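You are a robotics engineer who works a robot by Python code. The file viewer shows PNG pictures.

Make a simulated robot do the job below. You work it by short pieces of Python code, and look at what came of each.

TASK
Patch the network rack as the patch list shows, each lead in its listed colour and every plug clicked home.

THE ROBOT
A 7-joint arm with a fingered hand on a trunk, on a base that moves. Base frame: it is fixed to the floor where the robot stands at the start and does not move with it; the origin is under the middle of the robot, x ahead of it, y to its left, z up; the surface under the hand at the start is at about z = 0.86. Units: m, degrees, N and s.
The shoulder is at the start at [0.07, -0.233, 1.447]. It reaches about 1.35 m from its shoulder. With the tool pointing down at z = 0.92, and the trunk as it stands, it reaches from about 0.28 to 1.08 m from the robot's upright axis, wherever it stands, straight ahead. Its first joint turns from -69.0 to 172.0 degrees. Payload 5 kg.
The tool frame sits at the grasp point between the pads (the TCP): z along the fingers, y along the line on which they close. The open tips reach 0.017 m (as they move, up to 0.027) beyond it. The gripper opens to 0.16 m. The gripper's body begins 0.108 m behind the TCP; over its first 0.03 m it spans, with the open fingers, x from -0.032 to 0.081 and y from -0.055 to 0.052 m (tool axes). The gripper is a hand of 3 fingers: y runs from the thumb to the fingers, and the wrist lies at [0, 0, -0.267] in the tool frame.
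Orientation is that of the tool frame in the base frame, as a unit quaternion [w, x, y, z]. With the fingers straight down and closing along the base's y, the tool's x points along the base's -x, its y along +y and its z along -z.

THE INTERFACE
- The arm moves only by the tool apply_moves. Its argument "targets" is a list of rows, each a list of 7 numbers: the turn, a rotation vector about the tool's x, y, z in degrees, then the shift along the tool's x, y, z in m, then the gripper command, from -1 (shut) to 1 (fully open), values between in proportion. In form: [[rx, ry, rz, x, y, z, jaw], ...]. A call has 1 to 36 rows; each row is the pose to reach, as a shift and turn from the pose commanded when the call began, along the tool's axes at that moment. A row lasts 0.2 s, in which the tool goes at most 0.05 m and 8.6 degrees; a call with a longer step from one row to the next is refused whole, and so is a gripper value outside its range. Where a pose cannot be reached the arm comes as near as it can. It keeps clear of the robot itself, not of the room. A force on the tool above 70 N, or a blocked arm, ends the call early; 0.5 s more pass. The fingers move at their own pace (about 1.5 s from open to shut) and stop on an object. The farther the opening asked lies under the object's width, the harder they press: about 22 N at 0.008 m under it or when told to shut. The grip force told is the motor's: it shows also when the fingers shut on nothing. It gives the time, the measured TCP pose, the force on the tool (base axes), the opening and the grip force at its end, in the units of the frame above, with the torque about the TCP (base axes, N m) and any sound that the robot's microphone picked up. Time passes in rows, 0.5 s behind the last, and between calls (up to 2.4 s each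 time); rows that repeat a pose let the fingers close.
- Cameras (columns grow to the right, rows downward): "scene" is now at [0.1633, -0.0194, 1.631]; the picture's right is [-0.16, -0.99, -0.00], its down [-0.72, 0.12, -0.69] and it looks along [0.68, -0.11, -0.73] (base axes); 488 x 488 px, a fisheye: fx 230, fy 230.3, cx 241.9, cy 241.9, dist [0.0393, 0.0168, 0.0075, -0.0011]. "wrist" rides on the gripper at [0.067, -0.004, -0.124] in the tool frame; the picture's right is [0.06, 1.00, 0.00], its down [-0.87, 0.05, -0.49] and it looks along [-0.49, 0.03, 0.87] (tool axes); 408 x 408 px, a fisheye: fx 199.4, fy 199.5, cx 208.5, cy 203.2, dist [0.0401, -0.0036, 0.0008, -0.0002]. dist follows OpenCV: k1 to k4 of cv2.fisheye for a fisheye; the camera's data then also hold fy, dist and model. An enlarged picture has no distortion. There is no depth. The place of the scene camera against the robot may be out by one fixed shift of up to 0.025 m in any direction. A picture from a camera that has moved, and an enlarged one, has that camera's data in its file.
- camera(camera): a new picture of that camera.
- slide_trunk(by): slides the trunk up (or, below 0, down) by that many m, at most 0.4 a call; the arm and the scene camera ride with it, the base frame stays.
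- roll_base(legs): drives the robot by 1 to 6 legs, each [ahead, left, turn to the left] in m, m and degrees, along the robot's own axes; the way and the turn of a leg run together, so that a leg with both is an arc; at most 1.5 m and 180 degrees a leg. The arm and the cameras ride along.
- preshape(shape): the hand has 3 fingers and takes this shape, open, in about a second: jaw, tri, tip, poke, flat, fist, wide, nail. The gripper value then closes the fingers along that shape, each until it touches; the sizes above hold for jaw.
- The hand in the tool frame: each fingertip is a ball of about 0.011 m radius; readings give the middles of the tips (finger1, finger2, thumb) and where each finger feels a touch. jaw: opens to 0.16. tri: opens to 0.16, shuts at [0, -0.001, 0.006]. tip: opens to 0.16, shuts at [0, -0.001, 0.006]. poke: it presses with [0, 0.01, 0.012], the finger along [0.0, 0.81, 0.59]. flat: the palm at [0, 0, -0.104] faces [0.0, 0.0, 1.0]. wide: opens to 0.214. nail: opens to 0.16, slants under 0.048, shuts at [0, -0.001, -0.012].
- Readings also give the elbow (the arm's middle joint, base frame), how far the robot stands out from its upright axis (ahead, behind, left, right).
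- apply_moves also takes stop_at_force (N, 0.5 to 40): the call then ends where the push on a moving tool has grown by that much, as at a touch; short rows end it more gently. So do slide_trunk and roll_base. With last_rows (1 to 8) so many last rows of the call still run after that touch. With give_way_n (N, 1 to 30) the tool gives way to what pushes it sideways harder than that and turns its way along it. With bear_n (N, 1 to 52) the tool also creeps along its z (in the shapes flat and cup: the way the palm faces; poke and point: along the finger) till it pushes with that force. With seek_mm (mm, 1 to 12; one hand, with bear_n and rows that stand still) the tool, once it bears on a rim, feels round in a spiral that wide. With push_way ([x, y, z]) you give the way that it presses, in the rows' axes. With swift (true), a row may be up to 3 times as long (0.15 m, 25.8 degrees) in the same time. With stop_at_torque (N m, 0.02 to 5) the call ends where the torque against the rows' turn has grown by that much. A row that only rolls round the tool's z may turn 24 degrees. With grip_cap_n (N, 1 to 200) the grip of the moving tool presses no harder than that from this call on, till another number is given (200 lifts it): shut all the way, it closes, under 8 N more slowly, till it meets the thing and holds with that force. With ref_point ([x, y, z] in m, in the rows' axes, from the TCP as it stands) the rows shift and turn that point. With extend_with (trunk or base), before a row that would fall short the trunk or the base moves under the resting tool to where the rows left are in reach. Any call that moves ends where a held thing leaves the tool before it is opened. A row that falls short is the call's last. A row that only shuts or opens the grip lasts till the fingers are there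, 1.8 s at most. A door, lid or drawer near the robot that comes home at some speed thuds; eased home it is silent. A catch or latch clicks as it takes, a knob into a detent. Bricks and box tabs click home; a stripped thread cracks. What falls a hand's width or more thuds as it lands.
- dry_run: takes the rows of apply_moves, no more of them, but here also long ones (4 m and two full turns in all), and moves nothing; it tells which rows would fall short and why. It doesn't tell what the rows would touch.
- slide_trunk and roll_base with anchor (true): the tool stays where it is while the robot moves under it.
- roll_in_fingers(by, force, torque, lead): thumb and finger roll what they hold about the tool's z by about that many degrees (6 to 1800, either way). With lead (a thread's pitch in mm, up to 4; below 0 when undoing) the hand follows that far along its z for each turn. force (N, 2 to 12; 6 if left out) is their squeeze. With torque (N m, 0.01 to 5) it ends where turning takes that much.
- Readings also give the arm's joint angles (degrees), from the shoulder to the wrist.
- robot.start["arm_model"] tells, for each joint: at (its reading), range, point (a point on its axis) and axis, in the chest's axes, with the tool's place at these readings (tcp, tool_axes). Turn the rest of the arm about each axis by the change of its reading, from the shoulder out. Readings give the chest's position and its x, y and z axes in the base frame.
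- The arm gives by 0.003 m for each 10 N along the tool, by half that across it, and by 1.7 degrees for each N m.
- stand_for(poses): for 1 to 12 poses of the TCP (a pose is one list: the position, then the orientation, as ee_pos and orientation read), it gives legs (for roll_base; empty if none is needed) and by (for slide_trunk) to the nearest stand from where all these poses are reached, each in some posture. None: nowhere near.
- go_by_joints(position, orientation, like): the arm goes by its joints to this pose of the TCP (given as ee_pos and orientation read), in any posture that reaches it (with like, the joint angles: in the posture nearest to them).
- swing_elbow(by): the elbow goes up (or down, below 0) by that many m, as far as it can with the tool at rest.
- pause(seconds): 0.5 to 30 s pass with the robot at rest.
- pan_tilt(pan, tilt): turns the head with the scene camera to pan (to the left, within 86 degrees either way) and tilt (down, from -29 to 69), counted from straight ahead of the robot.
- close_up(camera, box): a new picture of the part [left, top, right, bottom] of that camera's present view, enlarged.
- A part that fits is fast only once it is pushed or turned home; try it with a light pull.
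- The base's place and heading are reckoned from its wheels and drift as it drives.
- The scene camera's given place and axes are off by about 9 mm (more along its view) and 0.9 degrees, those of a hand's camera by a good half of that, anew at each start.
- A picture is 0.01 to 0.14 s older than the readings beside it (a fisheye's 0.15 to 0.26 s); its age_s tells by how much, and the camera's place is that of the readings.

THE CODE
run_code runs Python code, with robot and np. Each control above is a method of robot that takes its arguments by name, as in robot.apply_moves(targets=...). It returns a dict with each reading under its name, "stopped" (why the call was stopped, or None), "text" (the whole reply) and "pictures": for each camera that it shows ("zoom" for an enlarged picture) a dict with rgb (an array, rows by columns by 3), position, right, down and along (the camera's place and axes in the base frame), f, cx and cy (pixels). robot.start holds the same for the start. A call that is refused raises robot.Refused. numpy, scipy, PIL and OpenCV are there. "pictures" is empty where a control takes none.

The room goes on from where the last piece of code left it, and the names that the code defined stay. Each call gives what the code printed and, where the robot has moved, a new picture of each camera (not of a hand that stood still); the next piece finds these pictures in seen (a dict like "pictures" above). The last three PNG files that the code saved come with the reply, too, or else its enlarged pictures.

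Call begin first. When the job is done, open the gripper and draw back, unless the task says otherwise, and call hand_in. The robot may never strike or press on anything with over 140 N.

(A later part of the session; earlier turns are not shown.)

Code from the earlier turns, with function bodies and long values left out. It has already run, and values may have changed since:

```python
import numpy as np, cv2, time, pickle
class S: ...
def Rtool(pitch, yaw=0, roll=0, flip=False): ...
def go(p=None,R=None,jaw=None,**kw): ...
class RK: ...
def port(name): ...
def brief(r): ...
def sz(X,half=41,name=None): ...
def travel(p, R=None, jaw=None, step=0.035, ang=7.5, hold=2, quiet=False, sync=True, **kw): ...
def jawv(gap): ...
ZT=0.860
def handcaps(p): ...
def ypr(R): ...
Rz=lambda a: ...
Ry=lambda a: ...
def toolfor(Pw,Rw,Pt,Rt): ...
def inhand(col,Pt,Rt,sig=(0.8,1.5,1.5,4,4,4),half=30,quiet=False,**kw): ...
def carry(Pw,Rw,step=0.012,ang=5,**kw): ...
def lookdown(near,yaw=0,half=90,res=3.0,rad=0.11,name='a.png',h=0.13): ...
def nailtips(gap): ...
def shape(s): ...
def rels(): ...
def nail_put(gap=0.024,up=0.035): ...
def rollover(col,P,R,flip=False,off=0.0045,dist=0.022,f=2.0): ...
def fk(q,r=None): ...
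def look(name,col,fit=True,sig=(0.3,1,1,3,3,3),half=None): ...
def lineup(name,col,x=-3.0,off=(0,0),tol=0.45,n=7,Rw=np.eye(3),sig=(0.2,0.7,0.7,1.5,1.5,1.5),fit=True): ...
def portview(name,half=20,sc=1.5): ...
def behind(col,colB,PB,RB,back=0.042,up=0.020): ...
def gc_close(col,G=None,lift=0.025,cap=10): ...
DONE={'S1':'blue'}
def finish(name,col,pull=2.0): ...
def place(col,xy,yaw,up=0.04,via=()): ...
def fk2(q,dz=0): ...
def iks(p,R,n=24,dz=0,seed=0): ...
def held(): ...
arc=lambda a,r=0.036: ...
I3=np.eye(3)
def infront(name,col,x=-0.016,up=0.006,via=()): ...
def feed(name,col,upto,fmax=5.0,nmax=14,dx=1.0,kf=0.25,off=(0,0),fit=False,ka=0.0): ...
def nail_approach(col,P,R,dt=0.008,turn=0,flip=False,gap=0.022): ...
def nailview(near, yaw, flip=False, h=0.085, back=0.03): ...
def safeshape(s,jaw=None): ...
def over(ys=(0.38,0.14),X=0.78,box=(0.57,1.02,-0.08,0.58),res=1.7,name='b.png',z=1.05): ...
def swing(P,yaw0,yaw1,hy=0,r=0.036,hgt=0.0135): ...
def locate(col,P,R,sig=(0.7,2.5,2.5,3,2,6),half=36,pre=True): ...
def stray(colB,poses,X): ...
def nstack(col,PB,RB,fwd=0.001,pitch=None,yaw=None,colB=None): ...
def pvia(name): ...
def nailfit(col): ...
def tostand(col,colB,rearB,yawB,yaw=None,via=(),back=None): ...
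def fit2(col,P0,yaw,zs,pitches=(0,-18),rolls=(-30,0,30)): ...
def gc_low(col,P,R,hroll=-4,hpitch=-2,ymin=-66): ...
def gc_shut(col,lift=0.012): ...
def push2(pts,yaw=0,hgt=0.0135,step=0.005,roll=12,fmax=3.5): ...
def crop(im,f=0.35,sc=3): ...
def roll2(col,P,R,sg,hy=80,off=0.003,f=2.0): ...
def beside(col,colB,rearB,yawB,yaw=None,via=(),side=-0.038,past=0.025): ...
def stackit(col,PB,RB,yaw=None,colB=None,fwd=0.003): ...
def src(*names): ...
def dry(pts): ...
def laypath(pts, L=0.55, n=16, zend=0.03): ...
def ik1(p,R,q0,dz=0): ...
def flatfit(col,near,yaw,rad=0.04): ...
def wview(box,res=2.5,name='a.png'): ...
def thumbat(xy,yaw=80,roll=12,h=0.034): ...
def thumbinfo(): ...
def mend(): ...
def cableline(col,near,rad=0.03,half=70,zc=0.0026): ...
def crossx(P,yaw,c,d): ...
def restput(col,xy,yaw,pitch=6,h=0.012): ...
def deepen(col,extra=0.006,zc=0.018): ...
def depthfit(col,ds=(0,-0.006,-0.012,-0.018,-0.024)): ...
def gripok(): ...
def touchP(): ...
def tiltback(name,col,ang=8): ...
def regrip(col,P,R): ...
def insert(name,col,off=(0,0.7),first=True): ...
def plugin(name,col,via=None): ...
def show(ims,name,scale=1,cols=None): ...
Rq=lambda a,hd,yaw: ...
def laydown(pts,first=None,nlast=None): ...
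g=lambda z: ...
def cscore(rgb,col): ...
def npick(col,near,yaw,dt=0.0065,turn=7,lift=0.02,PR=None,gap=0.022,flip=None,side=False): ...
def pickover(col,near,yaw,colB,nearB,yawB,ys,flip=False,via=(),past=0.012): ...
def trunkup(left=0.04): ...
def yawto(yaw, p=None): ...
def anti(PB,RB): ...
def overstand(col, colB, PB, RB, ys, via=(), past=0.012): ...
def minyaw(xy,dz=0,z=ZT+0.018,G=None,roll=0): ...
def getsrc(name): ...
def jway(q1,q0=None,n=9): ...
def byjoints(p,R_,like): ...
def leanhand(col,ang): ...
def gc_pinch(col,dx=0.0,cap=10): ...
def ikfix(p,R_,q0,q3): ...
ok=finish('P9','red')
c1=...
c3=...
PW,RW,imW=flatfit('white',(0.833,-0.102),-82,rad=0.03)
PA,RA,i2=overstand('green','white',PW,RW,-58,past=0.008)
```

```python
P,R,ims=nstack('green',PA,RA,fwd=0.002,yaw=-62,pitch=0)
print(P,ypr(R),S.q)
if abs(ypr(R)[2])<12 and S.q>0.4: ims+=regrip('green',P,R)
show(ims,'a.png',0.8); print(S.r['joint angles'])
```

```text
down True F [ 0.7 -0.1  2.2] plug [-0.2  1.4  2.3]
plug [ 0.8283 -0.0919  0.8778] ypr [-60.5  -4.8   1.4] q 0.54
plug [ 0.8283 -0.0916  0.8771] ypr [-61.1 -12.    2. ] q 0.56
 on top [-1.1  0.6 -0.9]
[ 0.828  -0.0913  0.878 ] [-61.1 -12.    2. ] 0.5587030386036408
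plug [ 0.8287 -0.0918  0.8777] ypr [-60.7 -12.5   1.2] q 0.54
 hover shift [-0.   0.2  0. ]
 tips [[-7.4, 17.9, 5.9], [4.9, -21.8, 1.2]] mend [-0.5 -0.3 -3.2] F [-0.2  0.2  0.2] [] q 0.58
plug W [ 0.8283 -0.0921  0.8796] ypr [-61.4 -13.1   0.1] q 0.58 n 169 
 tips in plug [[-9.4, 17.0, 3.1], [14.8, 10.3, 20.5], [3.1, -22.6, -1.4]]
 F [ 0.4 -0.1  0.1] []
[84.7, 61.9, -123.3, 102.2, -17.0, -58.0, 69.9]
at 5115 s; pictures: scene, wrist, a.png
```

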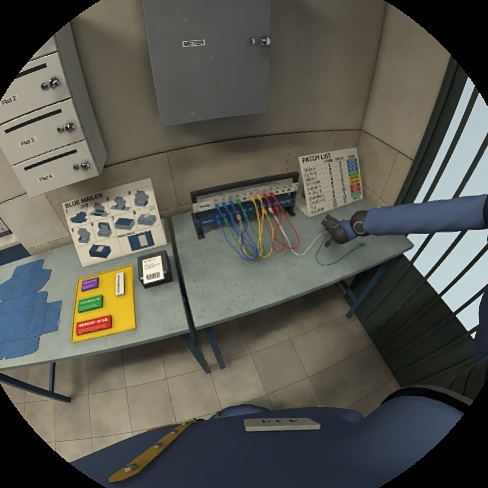

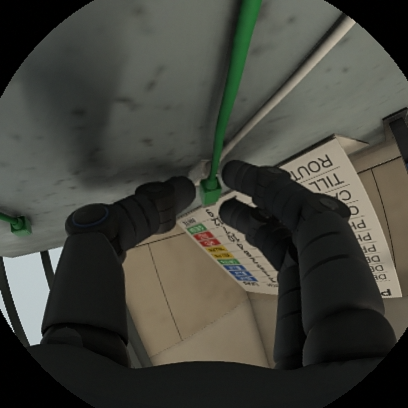

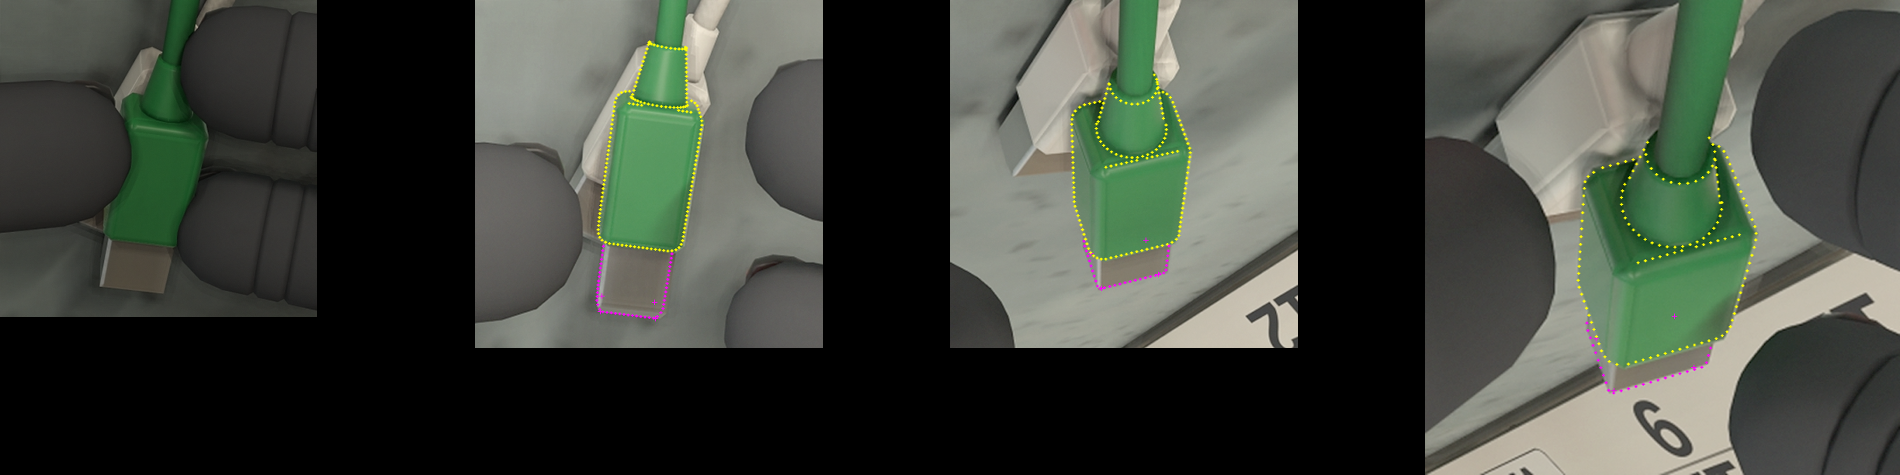

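```python
im=leanhand('green',-8)
im2=gc_pinch('green',dx=0.0015)
r=go(hold=3,quiet=True); print(brief(r),rels())
show([im,im2],'a.png',1.2)
```

```text
plug W [ 0.8285 -0.092   0.878 ] ypr [-61.2 -13.4  -0. ] q 0.57 n 166 
 tips in plug [[-7.7, 16.8, 2.9], [14.0, 9.9, 23.4], [5.0, -22.9, 0.0]]
 F [0.5 0.  0.4] cam z 0.875
 before [[-6.5, 17.2, 2.0], [15.0, 10.1, 22.6], [6.2, -22.5, -1.0]]
 shut p=[ 0.8226 -0.0938  0.8877] F=[ 0.1 -0.2  0.4] M=[-0.01 -0.02 -0.02] gap=0.0012 g=6.7 elbY=-0.14 stop=None [[-5.0, -6.0, 2.2], [5.3, -3.1, 12.8], [2.8, 6.9, 3.9]]
plug W [ 0.8302 -0.0908  0.8789] ypr [-60.7 -10.2  -4.3] q 0.61 n 63 
 tips in plug [[-6.3, 11.8, 0.7], [12.9, -6.1, 18.4], [4.3, -15.9, 1.8]]
 touch [[-0.9, 5.8, 0.4], [19.1, -3.2, 6.0], [4.8, -7.6, 0.4]]
p=[ 0.8227 -0.0938  0.8877] F=[-0.  -0.5  0.9] M=[ 0.01 -0.04 -0.07] gap=0.0012 g=7.2 elbY=-0.14 stop=None [[-4.5, -5.9, 1.9], [5.4, -2.1, 12.6], [2.7, 8.3, 2.9]]
at 5121 s; pictures: scene, wrist, a.png
```

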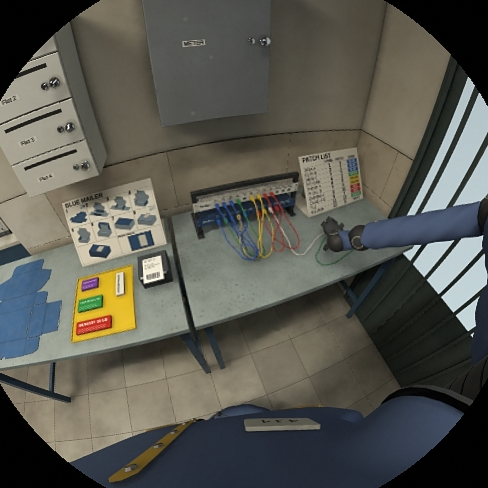

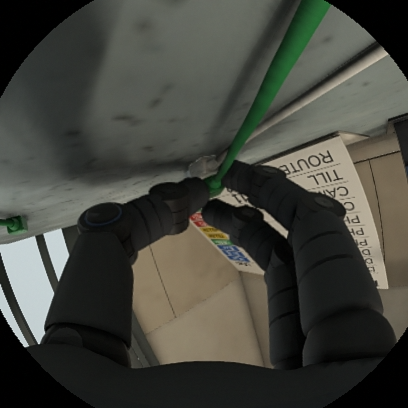

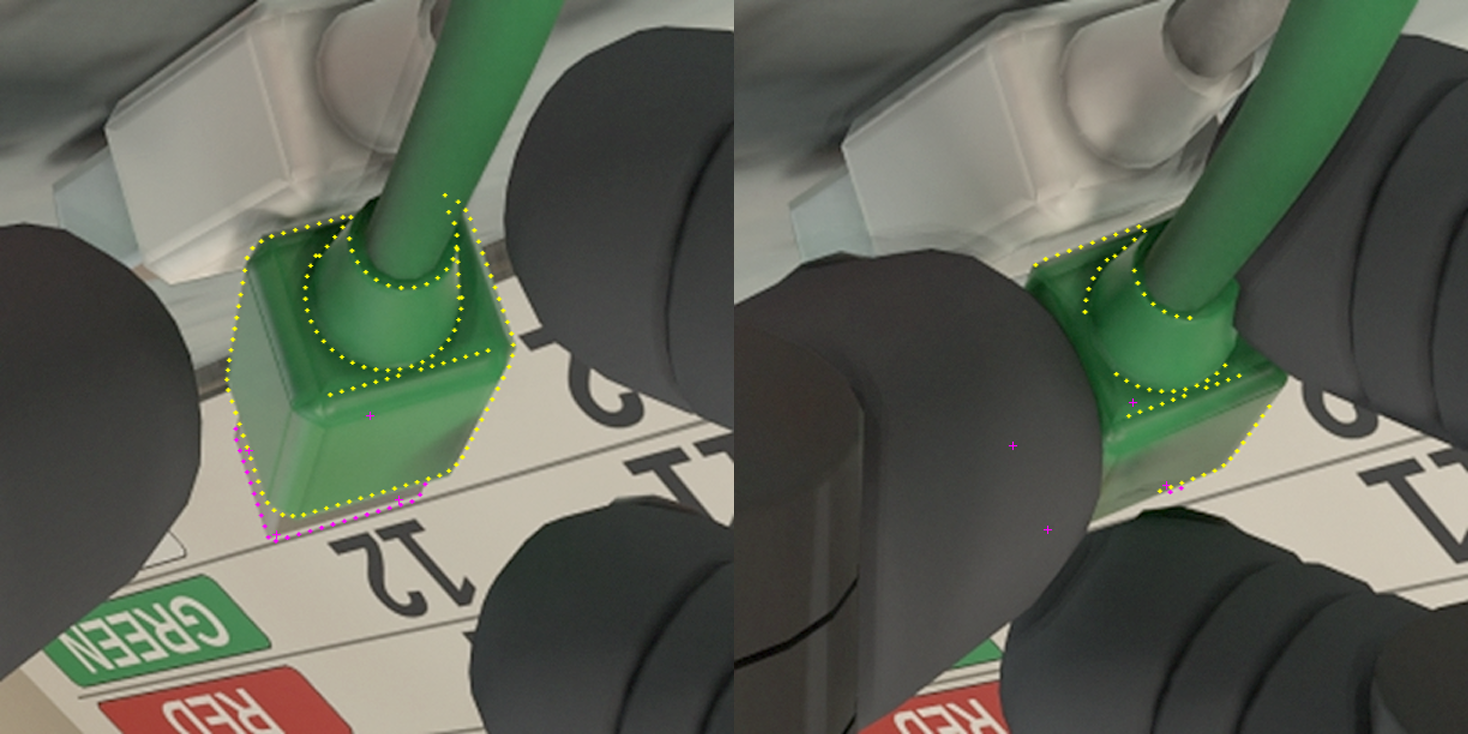

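```python
r=go(S.cp+[0,0,0.03],step=0.007,hold=2,quiet=True); print(' lifted',brief(r),rels())
S.Pt,S.Rt,im2,z=inhand('green',S.Pt,S.Rt,sig=(0.5,2,2,5,5,5)); print(gripok())
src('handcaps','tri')
p_,R_=toolfor(port('S12')-[0.025,0,0],I3,S.Pt,S.Rt)
for c_ in handcaps(): print([np.round(p_+R_@np.array(a),3) for a in c_[:2]],c_[2])
```

```text
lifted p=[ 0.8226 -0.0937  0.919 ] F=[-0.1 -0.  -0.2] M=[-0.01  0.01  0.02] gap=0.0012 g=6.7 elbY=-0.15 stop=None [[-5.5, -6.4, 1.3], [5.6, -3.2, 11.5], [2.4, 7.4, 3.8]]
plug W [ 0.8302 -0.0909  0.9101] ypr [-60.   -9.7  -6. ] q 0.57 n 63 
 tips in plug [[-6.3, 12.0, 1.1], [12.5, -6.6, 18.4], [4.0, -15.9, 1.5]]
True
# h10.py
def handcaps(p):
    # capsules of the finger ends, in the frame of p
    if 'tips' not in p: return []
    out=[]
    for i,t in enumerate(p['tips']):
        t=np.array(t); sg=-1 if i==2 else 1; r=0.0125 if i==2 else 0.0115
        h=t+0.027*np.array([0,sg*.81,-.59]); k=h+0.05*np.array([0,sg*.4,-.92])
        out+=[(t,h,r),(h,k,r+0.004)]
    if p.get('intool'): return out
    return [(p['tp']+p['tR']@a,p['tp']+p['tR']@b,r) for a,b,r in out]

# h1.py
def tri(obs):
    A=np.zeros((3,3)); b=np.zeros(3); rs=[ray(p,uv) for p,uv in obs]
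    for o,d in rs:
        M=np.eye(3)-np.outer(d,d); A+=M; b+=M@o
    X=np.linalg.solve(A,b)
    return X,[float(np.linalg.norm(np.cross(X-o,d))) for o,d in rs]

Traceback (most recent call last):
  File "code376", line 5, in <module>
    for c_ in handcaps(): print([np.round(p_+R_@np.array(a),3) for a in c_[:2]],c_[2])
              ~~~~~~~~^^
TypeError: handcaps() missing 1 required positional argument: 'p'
at 5122 s; pictures: scene, wrist, 8453_zoom.png
```

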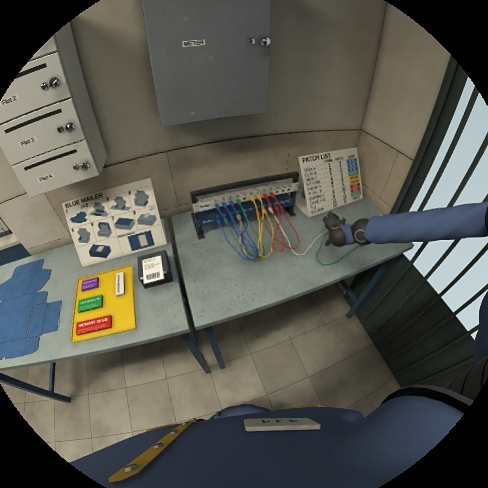

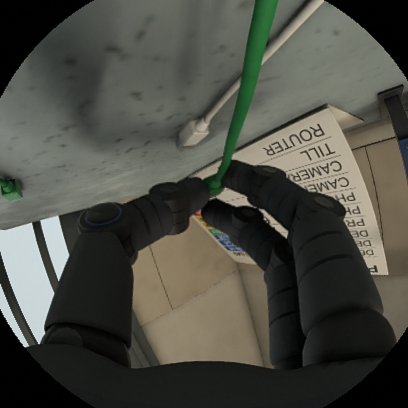

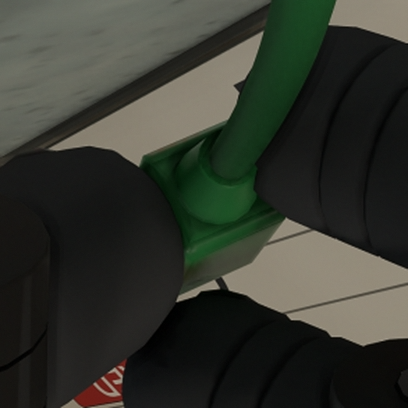

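```python
p_,R_=toolfor(port('S12')-[0.025,0,0],I3,S.Pt,S.Rt)
for t in [(0,-0.035,-0.012),(0,-0.05,-0.05),(0,-0.05,-0.11),(-0.035,-0.057,-0.11),(-0.035,-0.057,-0.167),(0.085,0,-0.124)]: print(t,np.round(p_+R_@np.array(t),3))
infront('S12','green',via=[(0.835,-0.07,0.98,-50),(0.86,0.0,1.05,-25),(0.88,0.05,1.02,-8),(0.895,0.06,0.96,0)])
print(gripok(),np.round((S.tips-S.Pt)@S.Rt*1000,1).tolist(),touchP())
show([S.im,sz([0.9,0.02,0.93],41)],'a.png',1.3)
```

```text
(0, -0.035, -0.012) [0.969 0.033 0.928]
(0, -0.05, -0.05) [0.941 0.007 0.943]
(0, -0.05, -0.11) [ 0.896 -0.013  0.977]
(-0.035, -0.057, -0.11) [ 0.919 -0.03   0.998]
(-0.035, -0.057, -0.167) [ 0.876 -0.049  1.03 ]
(0.085, 0, -0.124) [0.826 0.051 0.947]
 front [-17.2   0.8   1.6] [ 0.5 -0.2 -2.6] p=[0.9461 0.0687 0.9378] F=[ 0.1 -0.4 -0.4] M=[-0.   -0.03  0.  ] gap=0.0013 g=6.6 elbY=-0.14 stop=None [[-3.9, -6.0, 2.4], [6.2, -3.8, 10.3], [3.1, 8.1, 4.0]] q 0.66
True [[-6.2, 11.9, 1.4], [12.5, -7.7, 17.9], [3.8, -16.1, 0.5]] [[-1.4, 6.2, -0.1], [16.5, -5.3, 6.2], [4.4, -6.6, 0.1]]
at 5134 s; pictures: scene, wrist, a.png
```

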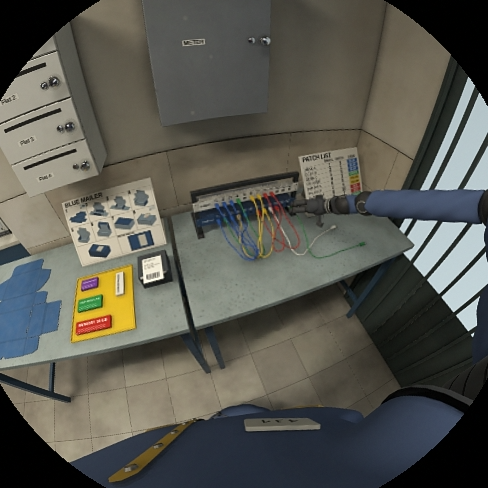

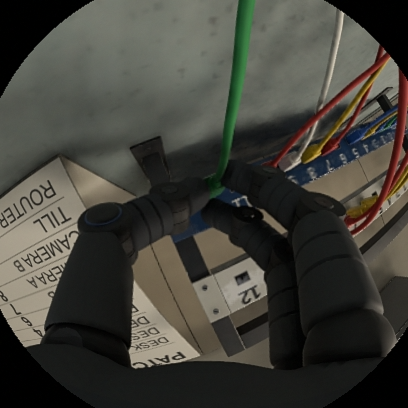

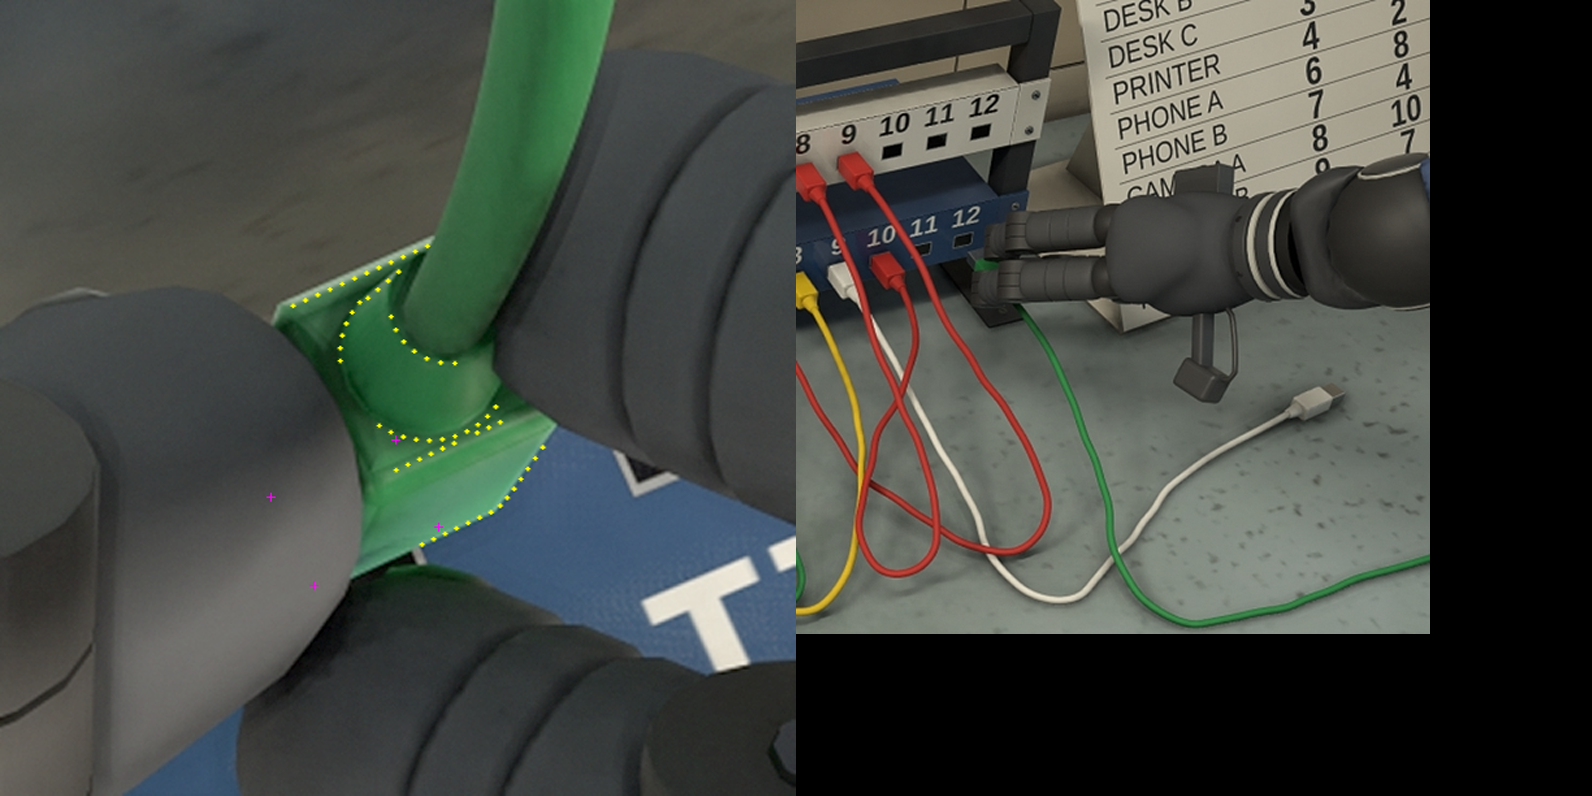

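```python
res,ims=insert('S12','green'); print(res)
if res=='done': travel([0.85,port('S12')[1]-0.01,1.05],Rtool(10),jaw=jawv(0.05),quiet=True)
show(ims,'a.png',0.8,4); print(DONE)
```

```text
line [-17.2   0.7   1.7] [ 0.4 -0.1 -2.4] F [ 0.1 -0.4 -0.4] reg 18 q 0.66
  line [-9.8  0.4 -0.5] [-0.2  0.4 -0.2] F [-0.1 -0.1  0.2] reg 10 q 0.67
  line [-4.5 -1.4  2.2]
  line [-4.6 -1.5  2.2] [-0.7 -0.3 -0.4] F [0.1 0.1 0.1] reg 11 q 0.66
  line [-2.4 -1.   1.9] [-0.8 -0.3 -0.2] F [ 0.2  0.4 -0.2] reg 18 q 0.66
  line [-1.8 -0.   0.7] [-0.9 -0.2 -0. ] F [-0.  -0.3  0.1] reg 15 q 0.66
  line [-3.1 -0.4  0.8] [-0.7 -0.3 -0. ] F [-0.1  0.1 -0. ] reg 8 q 0.66
  feed mm/N -2.4/0.4 -1.3/0.2 -0.2/-0.2 0.7/0.1 1.4/1.3 2.3/2.4 3.4/4.1 5.0/3.6 -> deep nose [ 5.  -0.1  1. ] [-0.1  0.3  0.6] F [-3.6  0.4  0.6] []
  feed mm/N 5.4/4.1 6.1/7.3 7.1/9.0 7.7/10.7 9.6/9.7 -> deep nose [9.6 0.8 0.7] [1.  1.7 0.3] F [-9.7 -0.   1.2] []
 eased [-3.4  0.4 -0.5] [[-0.5, 5.7, 0.2], [14.3, -10.0, 8.0], [5.2, -7.7, 2.0]]
 tilted [8.7 0.3 0.8] [ 1.1  0.5 -1.2] [ 1.2  0.1 -0.8] [[-0.7, 5.0, 0.6], None, [4.6, -7.6, 2.2]] [[-5.6, 11.7, 1.4], [11.8, -10.3, 17.7], [4.0, -16.4, 0.8]] []
 tilted [9.1 1.1 0.7] [ 1.3 -0.4 -1.3] [ 3.2 -1.  -1.5] [[-1.9, 4.8, -0.4], None, [4.9, -8.4, 4.2]] [[-4.1, 11.5, 1.0], [10.3, -11.6, 19.5], [3.4, -16.6, 1.8]] []
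  feed mm/N 9.1/1.2 9.8/5.2 10.0/7.4 10.3/9.2 11.3/10.5 -> snap nose [11.3  1.   0.8] [ 0.4 -0.8 -1.7] F [-10.5  -1.   -0.1] ['heard: snap']
 pull 3.1 N nose [10.6  1.7  0.9] after 5 steps []
plug [0.9749 0.077  0.9295] ypr [ 1.3  0.6 -1.8] q 0.62
 seated rear [-25.1  -0.3   1. ] [-0.   0.1  0.2]
done
{'S1': 'blue', 'S2': 'green', 'S3': 'blue', 'S4': 'yellow', 'S5': 'blue', 'P1': 'blue', 'P2': 'blue', 'P3': 'blue', 'P4': 'green', 'S7': 'red', 'S8': 'yellow', 'P6': 'yellow', 'P7': 'yellow', 'S9': 'white', 'S10': 'red', 'P8': 'red', 'P9': 'red', 'S12': 'green'}
at 5173 s; pictures: scene, wrist, a.png
```

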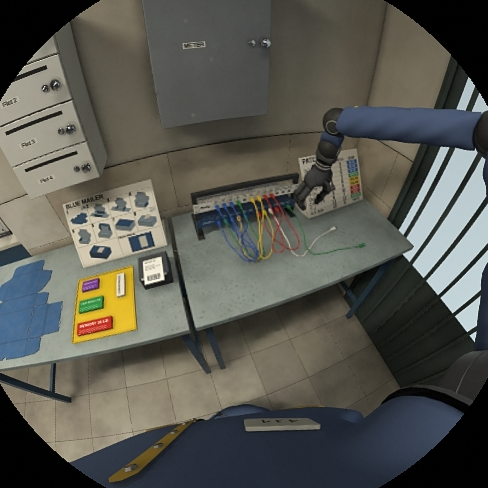

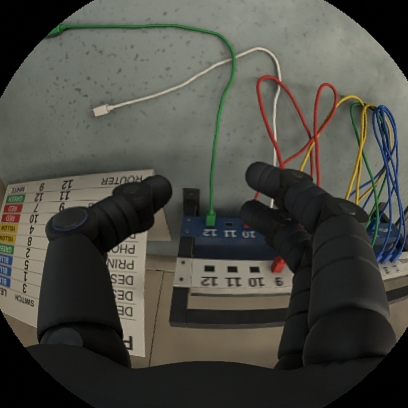

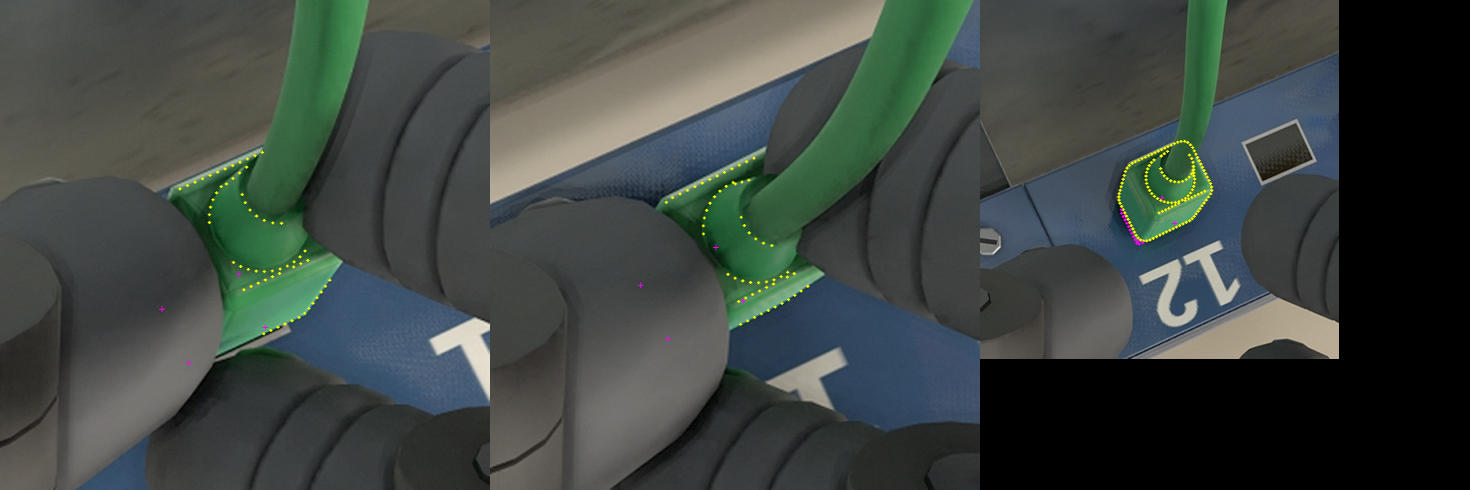

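```python
r=over(ys=(0.1,-0.12),X=0.74,box=(0.57,1.0,-0.32,0.28),res=1.8,z=1.10)
```

```text
at 5177 s; pictures: scene, wrist, b.png
```

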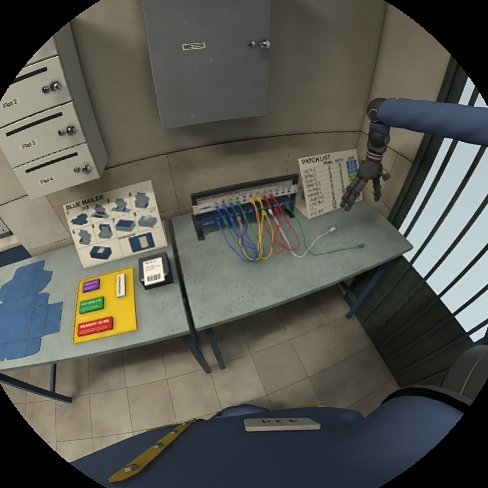

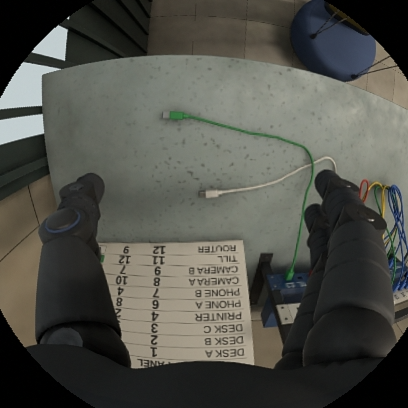

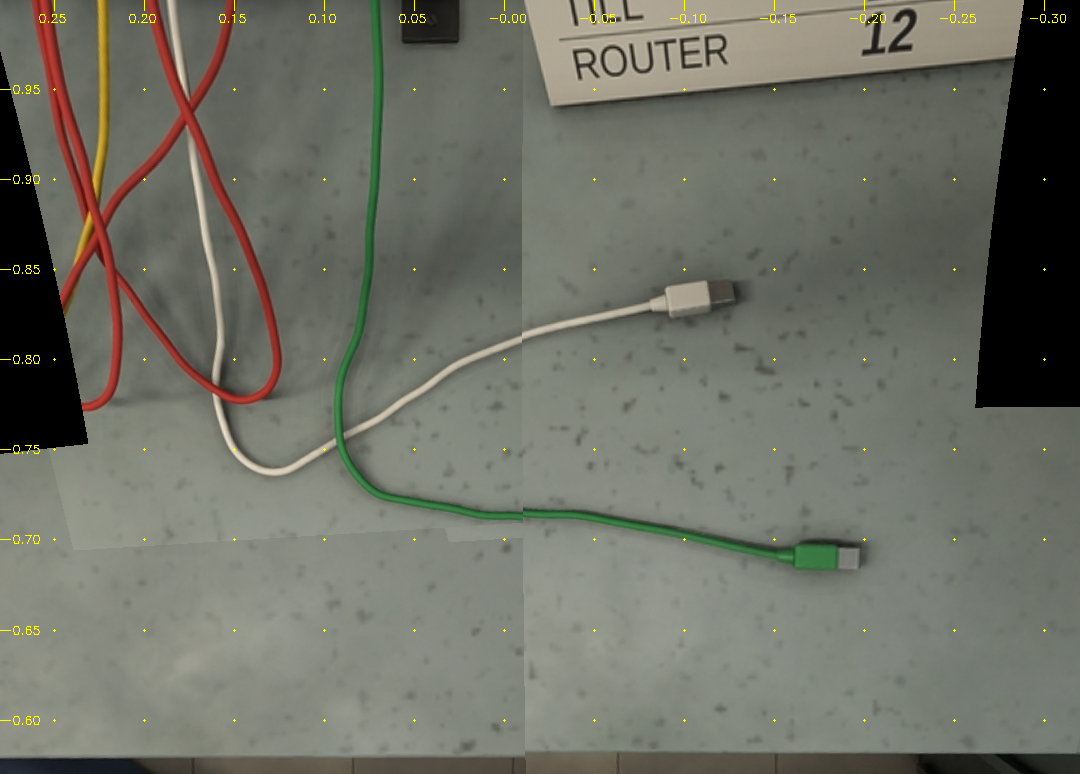

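```python
PB,RB,ims=pickover('green',(0.69,-0.172),-91,'white',(0.834,-0.101),-81,-66,flip=False,via=[(0.75,-0.14,ZT+0.06,-80),(0.81,-0.095,ZT+0.07,-66)],past=0.012)
show(ims+[sz([0.76,0.0,ZT],45)],'a.png',0.9)
```

```text
plug [ 0.8321 -0.0891  0.8661] ypr [-80.5   0.4   0.6] q [0.72 0.69]
plug [ 0.6898 -0.1577  0.8655] ypr [-91.8   1.4  -0.3] q [0.65 0.57]
plug [ 0.6923 -0.1582  0.8671] ypr [-91.6   1.8  -0.8] q 0.57
 down True F [-0.2 -0.   2. ] [12.2 11.9 12.7]
 lifted p=[ 0.6916 -0.165   0.877 ] F=[-0.3  0.2  0. ] M=[-0.02 -0.02 -0.03] gap=0.0071 g=9.5 elbY=-0.15 stop=None [[-2.7, -7.2, 3.0], [1.4, -8.9, -0.2], [-2.4, 7.9, 2.5]]
plug W [ 0.692  -0.16    0.8853] ypr [-92.6   1.4  -0.8] q 0.52 n 124 
 tips in plug [[-11.9, 10.4, 3.6], [18.6, 15.4, 4.5], [6.9, -15.7, 5.5]]
 in hand [-65.6  -0.1   1.2] q [0.57 0.56] [[-11.9, 10.6, 3.6], [18.6, 15.4, 4.3], [6.8, -15.6, 5.8]]
plug [ 0.8318 -0.0889  0.8665] ypr [-80.7  -0.1   1. ] q 0.44
 stand [ 0.8321 -0.089   0.8665] [ 0.8318 -0.089   0.8662] [-80.5   0.4   0.6] [-80.7  -0.1   1. ]
at 5208 s; pictures: scene, wrist, a.png
```

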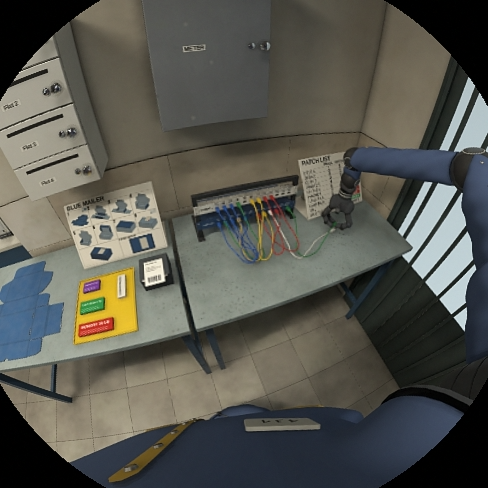

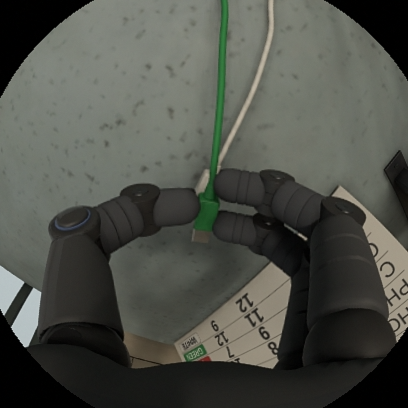

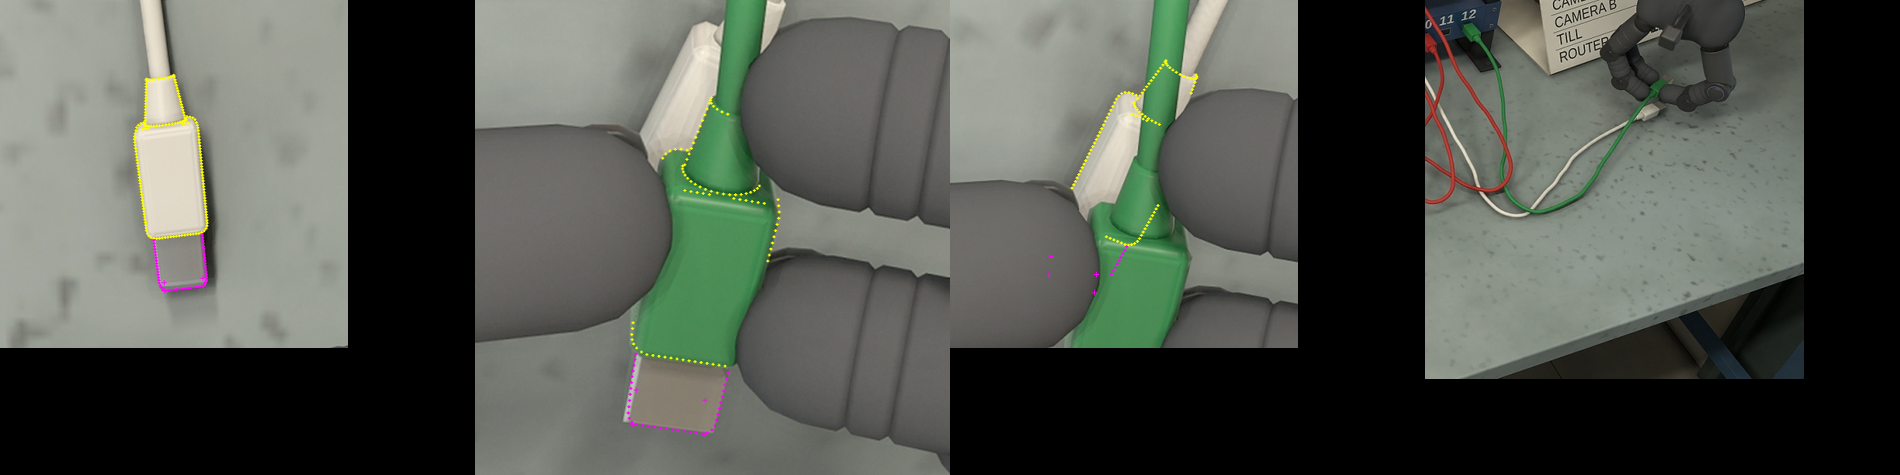

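```python
P,R,ims=nstack('green',PB,RB,fwd=0.002,yaw=-65,pitch=0)
print(P,ypr(R),S.q)
if abs(ypr(R)[2])<12 and S.q>0.4: ims+=regrip('green',P,R)
show(ims,'a.png',0.8); print(S.r['joint angles'])
```

```text
down True F [ 0.1 -0.8  3.4] plug [ 1.6 -0.5  0.6]
plug [ 0.8308 -0.0933  0.8794] ypr [-58.4   1.6  -1.3] q 0.53
plug [ 0.831  -0.0936  0.8786] ypr [-57.8   1.4  -1.1] q 0.58
 on top [ 1.2 -1.9  0.6]
[ 0.8312 -0.0939  0.878 ] [-57.8   1.4  -1.1] 0.582492597100574
plug [ 0.8312 -0.0946  0.8781] ypr [-58.3  -0.    0.4] q 0.48
 hover shift [ 0.  -0.5  0.4]
 tips [[-9.6, 18.2, 4.9], [3.6, -21.9, 3.1]] mend [ 1.3 -0.4 -3.6] F [ 0.2 -0.1 -0.4] [] q 0.52
plug W [ 0.8305 -0.0947  0.8782] ypr [-58.2  -0.8   0.7] q 0.53 n 165 
 tips in plug [[-9.4, 17.3, 0.7], [10.6, 11.9, 22.8], [3.7, -22.8, -0.9]]
 F [ 0.3 -0.3  0.2] []
[81.3, 62.5, -122.0, 100.5, -9.5, -55.4, 61.7]
at 5228 s; pictures: scene, wrist, a.png
```

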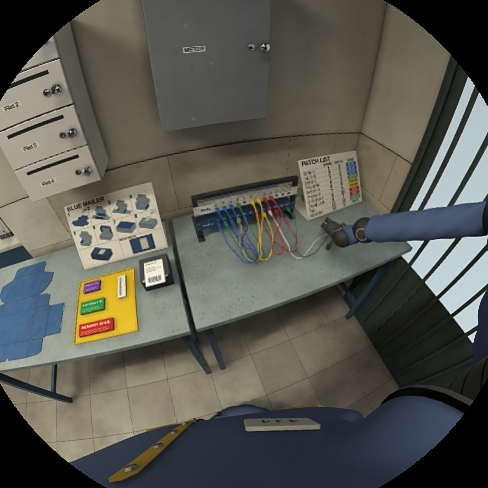

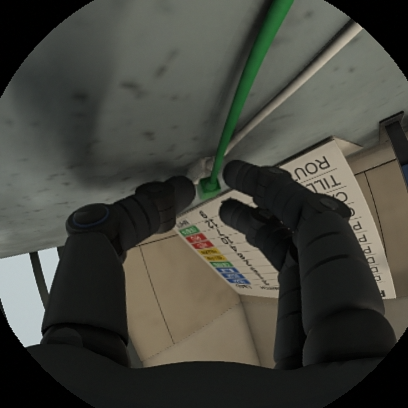

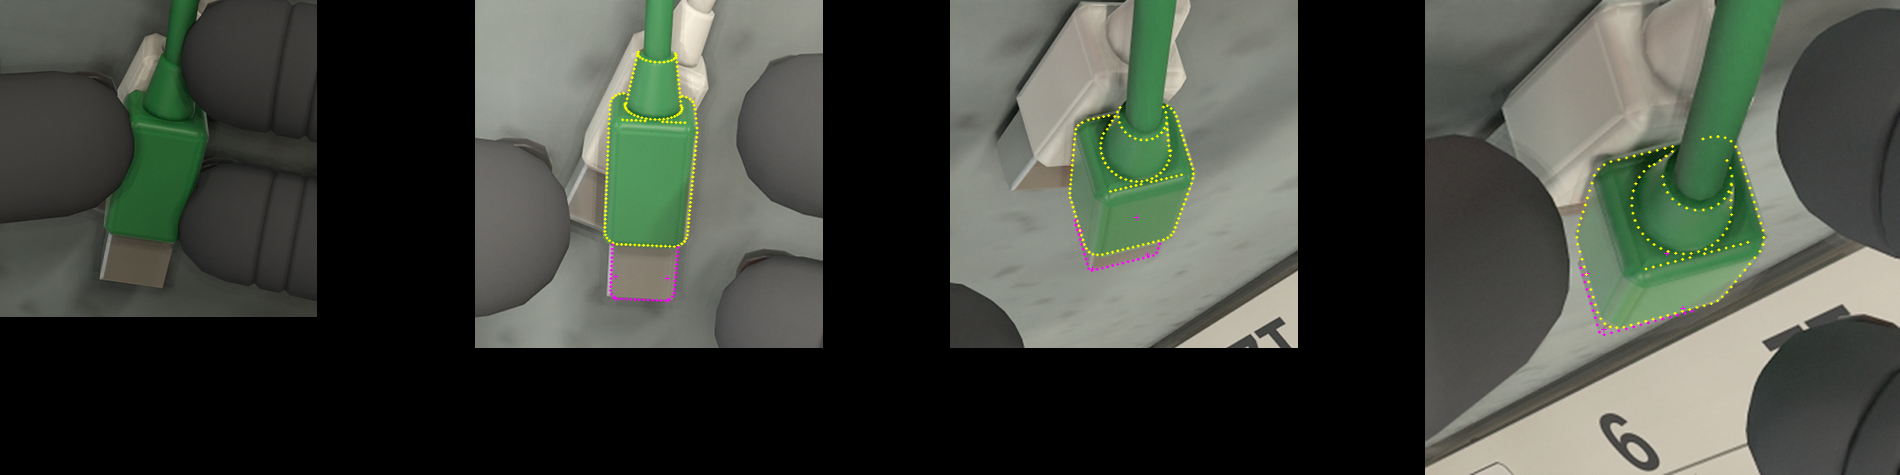

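```python
code='''
def goodgrip():
    t=(S.tips-S.Pt)@S.Rt*1000; r_=rels(); ok=gripok() and r_[0] is not None and r_[0][0]<-3.3 and np.linalg.norm(r_[0])>6.8 and t[2,0]>1.8 and np.linalg.norm(t[0]-t[2])>28
    print(' good grip',ok,np.round(t,1).tolist(),r_); return ok
'''
open('h88.py','w').write(code); exec(code)
im2=gc_pinch('green',dx=0.001)
r=go(hold=2,quiet=True)
ims=[im2]
if goodgrip():
    r=go(S.cp+[0,0,0.025],step=0.007,hold=2,quiet=True); S.Pt,S.Rt,im3,z=inhand('green',S.Pt,S.Rt,sig=(0.5,2,2,5,5,5))
    infront('P11','green',via=[(0.835,-0.075,0.98,-50),(0.85,-0.01,1.08,-28),(0.865,0.05,1.11,-10),(0.88,0.075,1.08,0),(0.89,0.08,1.03,0)])
    goodgrip(); ims.append(S.im)
show(ims,'a.png',1.2)
```

```text
before [[-7.5, 17.4, 1.7], [12.4, 12.0, 23.9], [5.6, -22.8, 0.2]]
 shut p=[ 0.8264 -0.0965  0.8879] F=[-0.   0.1  0.3] M=[-0.   -0.02  0.01] gap=0.0008 g=10.3 elbY=-0.15 stop=None [[-5.6, -5.5, 2.2], [6.2, -2.4, 10.1], [2.1, 8.6, 2.8]]
plug W [ 0.8339 -0.0923  0.8793] ypr [-57.   -0.5  -9.5] q 0.54 n 73 
 tips in plug [[-6.1, 11.7, 0.8], [11.2, -9.4, 17.8], [3.7, -16.8, -0.9]]
 touch [[-0.4, 5.9, 0.8], [15.2, -5.7, 7.0], [3.8, -7.6, 0.4]]
 good grip True [[-6.1, 11.7, 0.8], [11.2, -9.4, 17.8], [3.7, -16.8, -0.9]] [[-5.2, -6.1, 1.3], [5.7, -3.2, 10.2], [2.9, 7.2, 2.8]]
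plug W [ 0.8333 -0.0922  0.9047] ypr [-56.9   5.5 -10. ] q 0.52 n 71 
 tips in plug [[-6.0, 11.7, 0.2], [9.0, -9.9, 18.7], [3.3, -17.0, -0.7]]
 front [-15.5  -0.8  -0.7] [-0.1  0.6 -0.9] p=[0.9461 0.0977 1.0205] F=[-0.4 -0.1 -0.5] M=[ 0.01 -0.01 -0.01] gap=0.0009 g=9.8 elbY=-0.15 stop=None [[-4.2, -5.6, 0.5], [5.7, -3.8, 8.1], [3.1, 8.0, 3.4]] q 0.56
 good grip True [[-6.1, 11.7, 0.4], [8.9, -10.2, 18.5], [2.9, -17.2, -0.8]] [[-4.2, -5.6, 0.5], [5.7, -3.8, 8.1], [3.1, 8.0, 3.4]]
at 5247 s; pictures: scene, wrist, a.png
```

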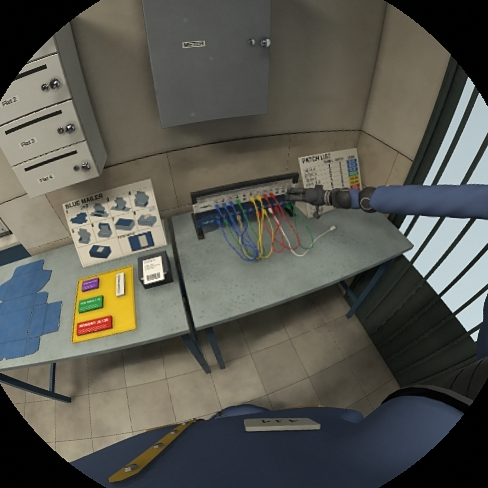

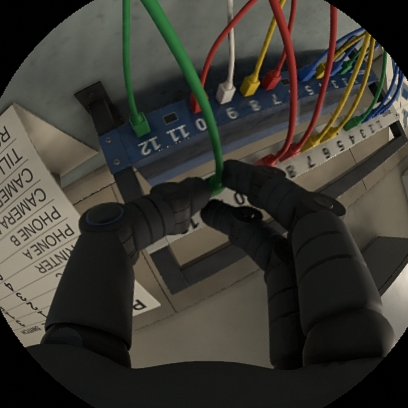

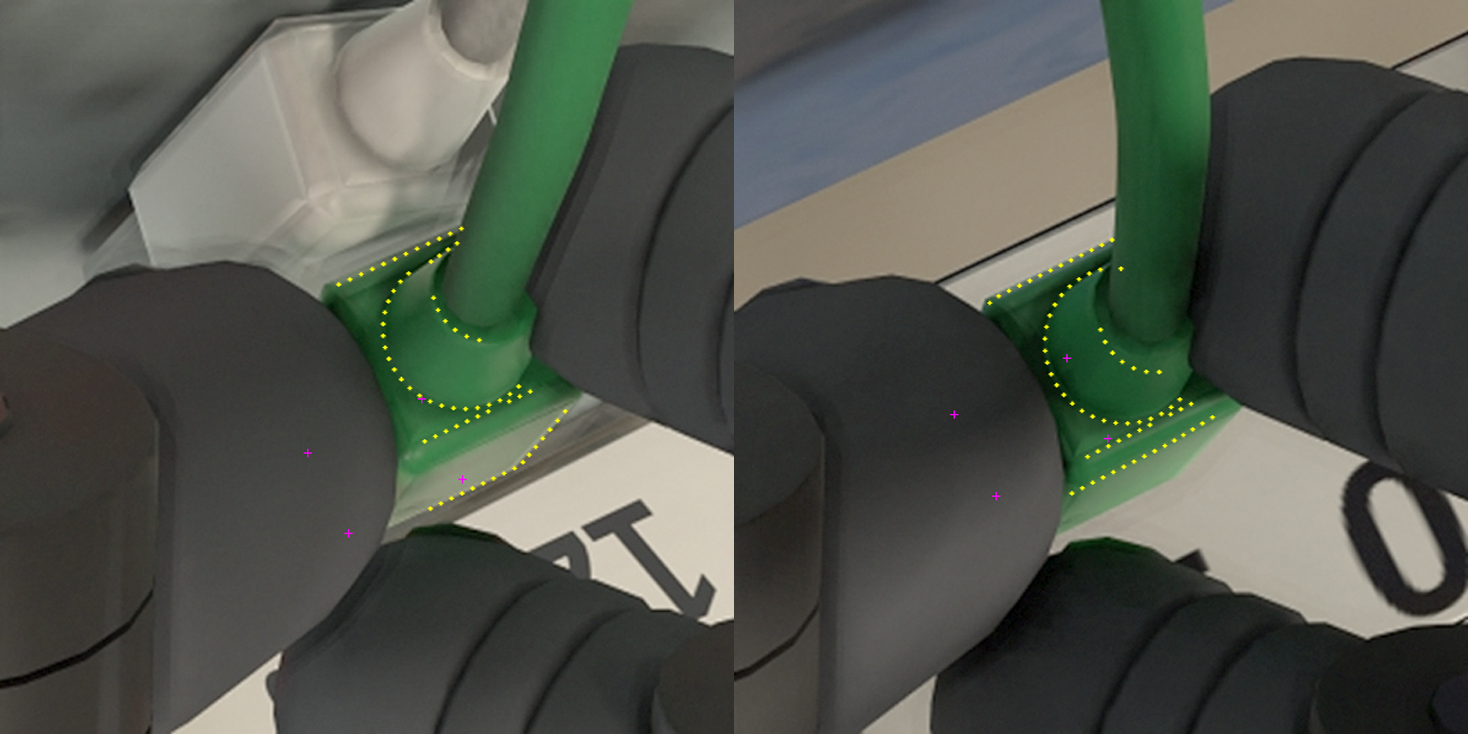

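```python
Pt0,Rt0=S.Pt.copy(),S.Rt.copy(); o=[]
for a in (-7,-5):
    Pt,Rt,im,z=inhand('green',Pt0,Rt0@Ry(a),sig=(0.2,0.7,0.7,1.5,1.5,1.5)); o.append((S.fit['q'],Pt,Rt,im))
_,S.Pt,S.Rt,im=max(o,key=lambda a:a[0])
show([a[3] for a in o],'a.png',1.3)
```

```text
plug W [0.9476 0.1078 1.0136] ypr [-1.  -5.2 -0.6] q 0.56 n 70 
 tips in plug [[-6.2, 11.6, 1.0], [10.9, -10.0, 17.6], [3.1, -17.1, -0.9]]
plug W [0.9477 0.1078 1.0136] ypr [-0.8 -5.1 -1.1] q 0.57 n 70 
 tips in plug [[-6.1, 11.6, 1.1], [10.8, -10.2, 17.6], [3.1, -17.2, -1.1]]
at 5247 s; pictures: a.png
```

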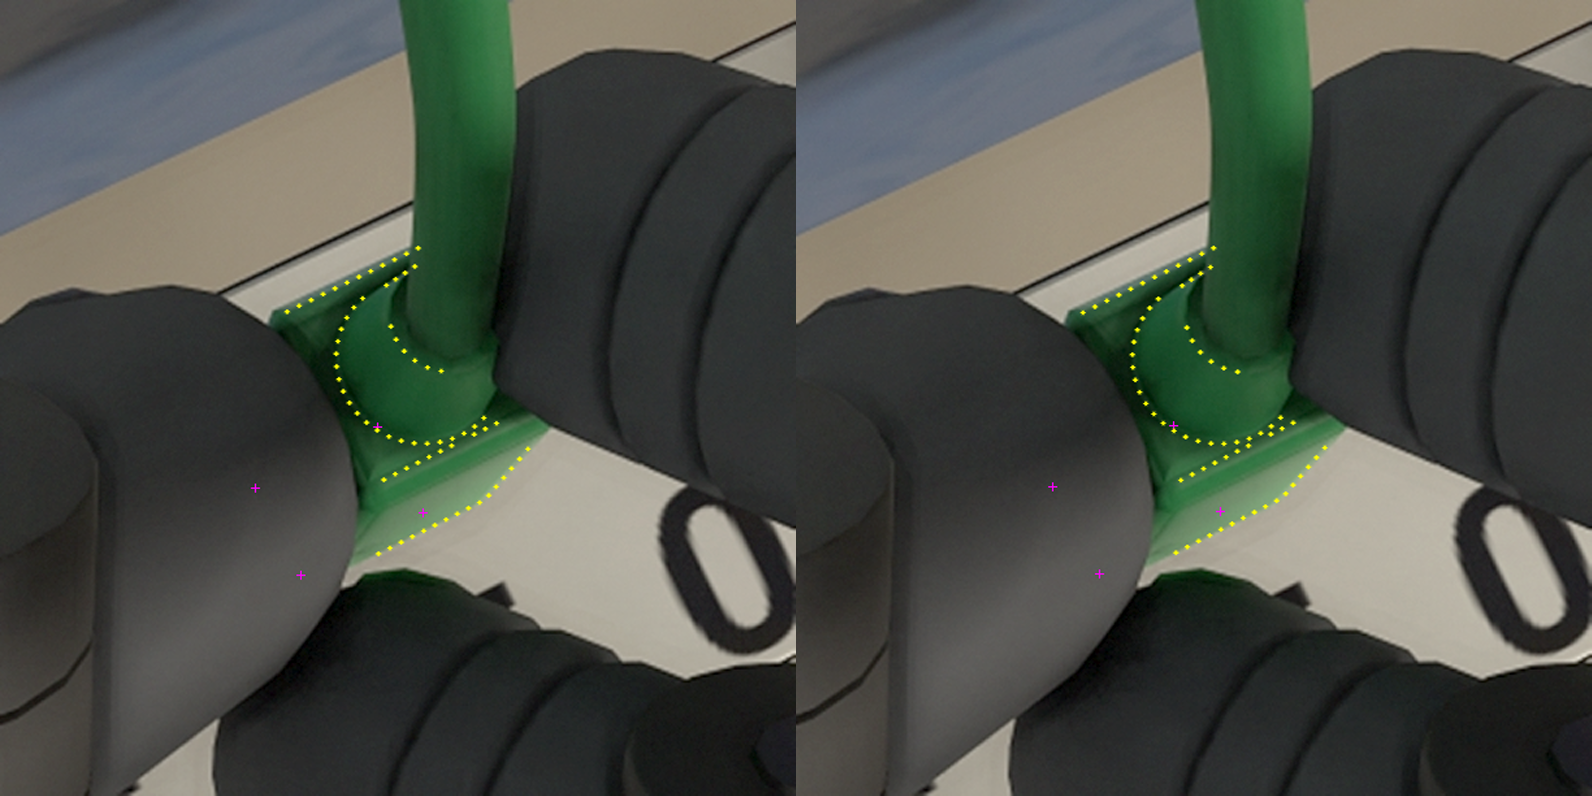

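```python
lineup('P11','green',x=-4,off=(0,0.7),tol=1.0,n=3)
print(np.round((S.tips-S.Pt)@S.Rt*1000,1).tolist())
show([S.im],'a.png',1.3)
```

```text
line [-15.6  -1.4   3. ] [-1.2 -5.1 -0.4] F [-0.4 -0.1 -0.5] reg 23 q 0.58
  line [-6.7  1.3  1.5] [ 0.2 -0.2 -0.7] F [-0.5 -0.3 -0.4] reg 24 q 0.52
  line [-4.7 -0.4  1.5] [-1.1  0.3 -0. ] F [ 0.4 -0.3  0.2] reg 24 q 0.51
[[-6.5, 11.5, 0.7], [10.9, -9.6, 17.6], [3.4, -17.0, -1.0]]
at 5250 s; pictures: scene, wrist, a.png
```

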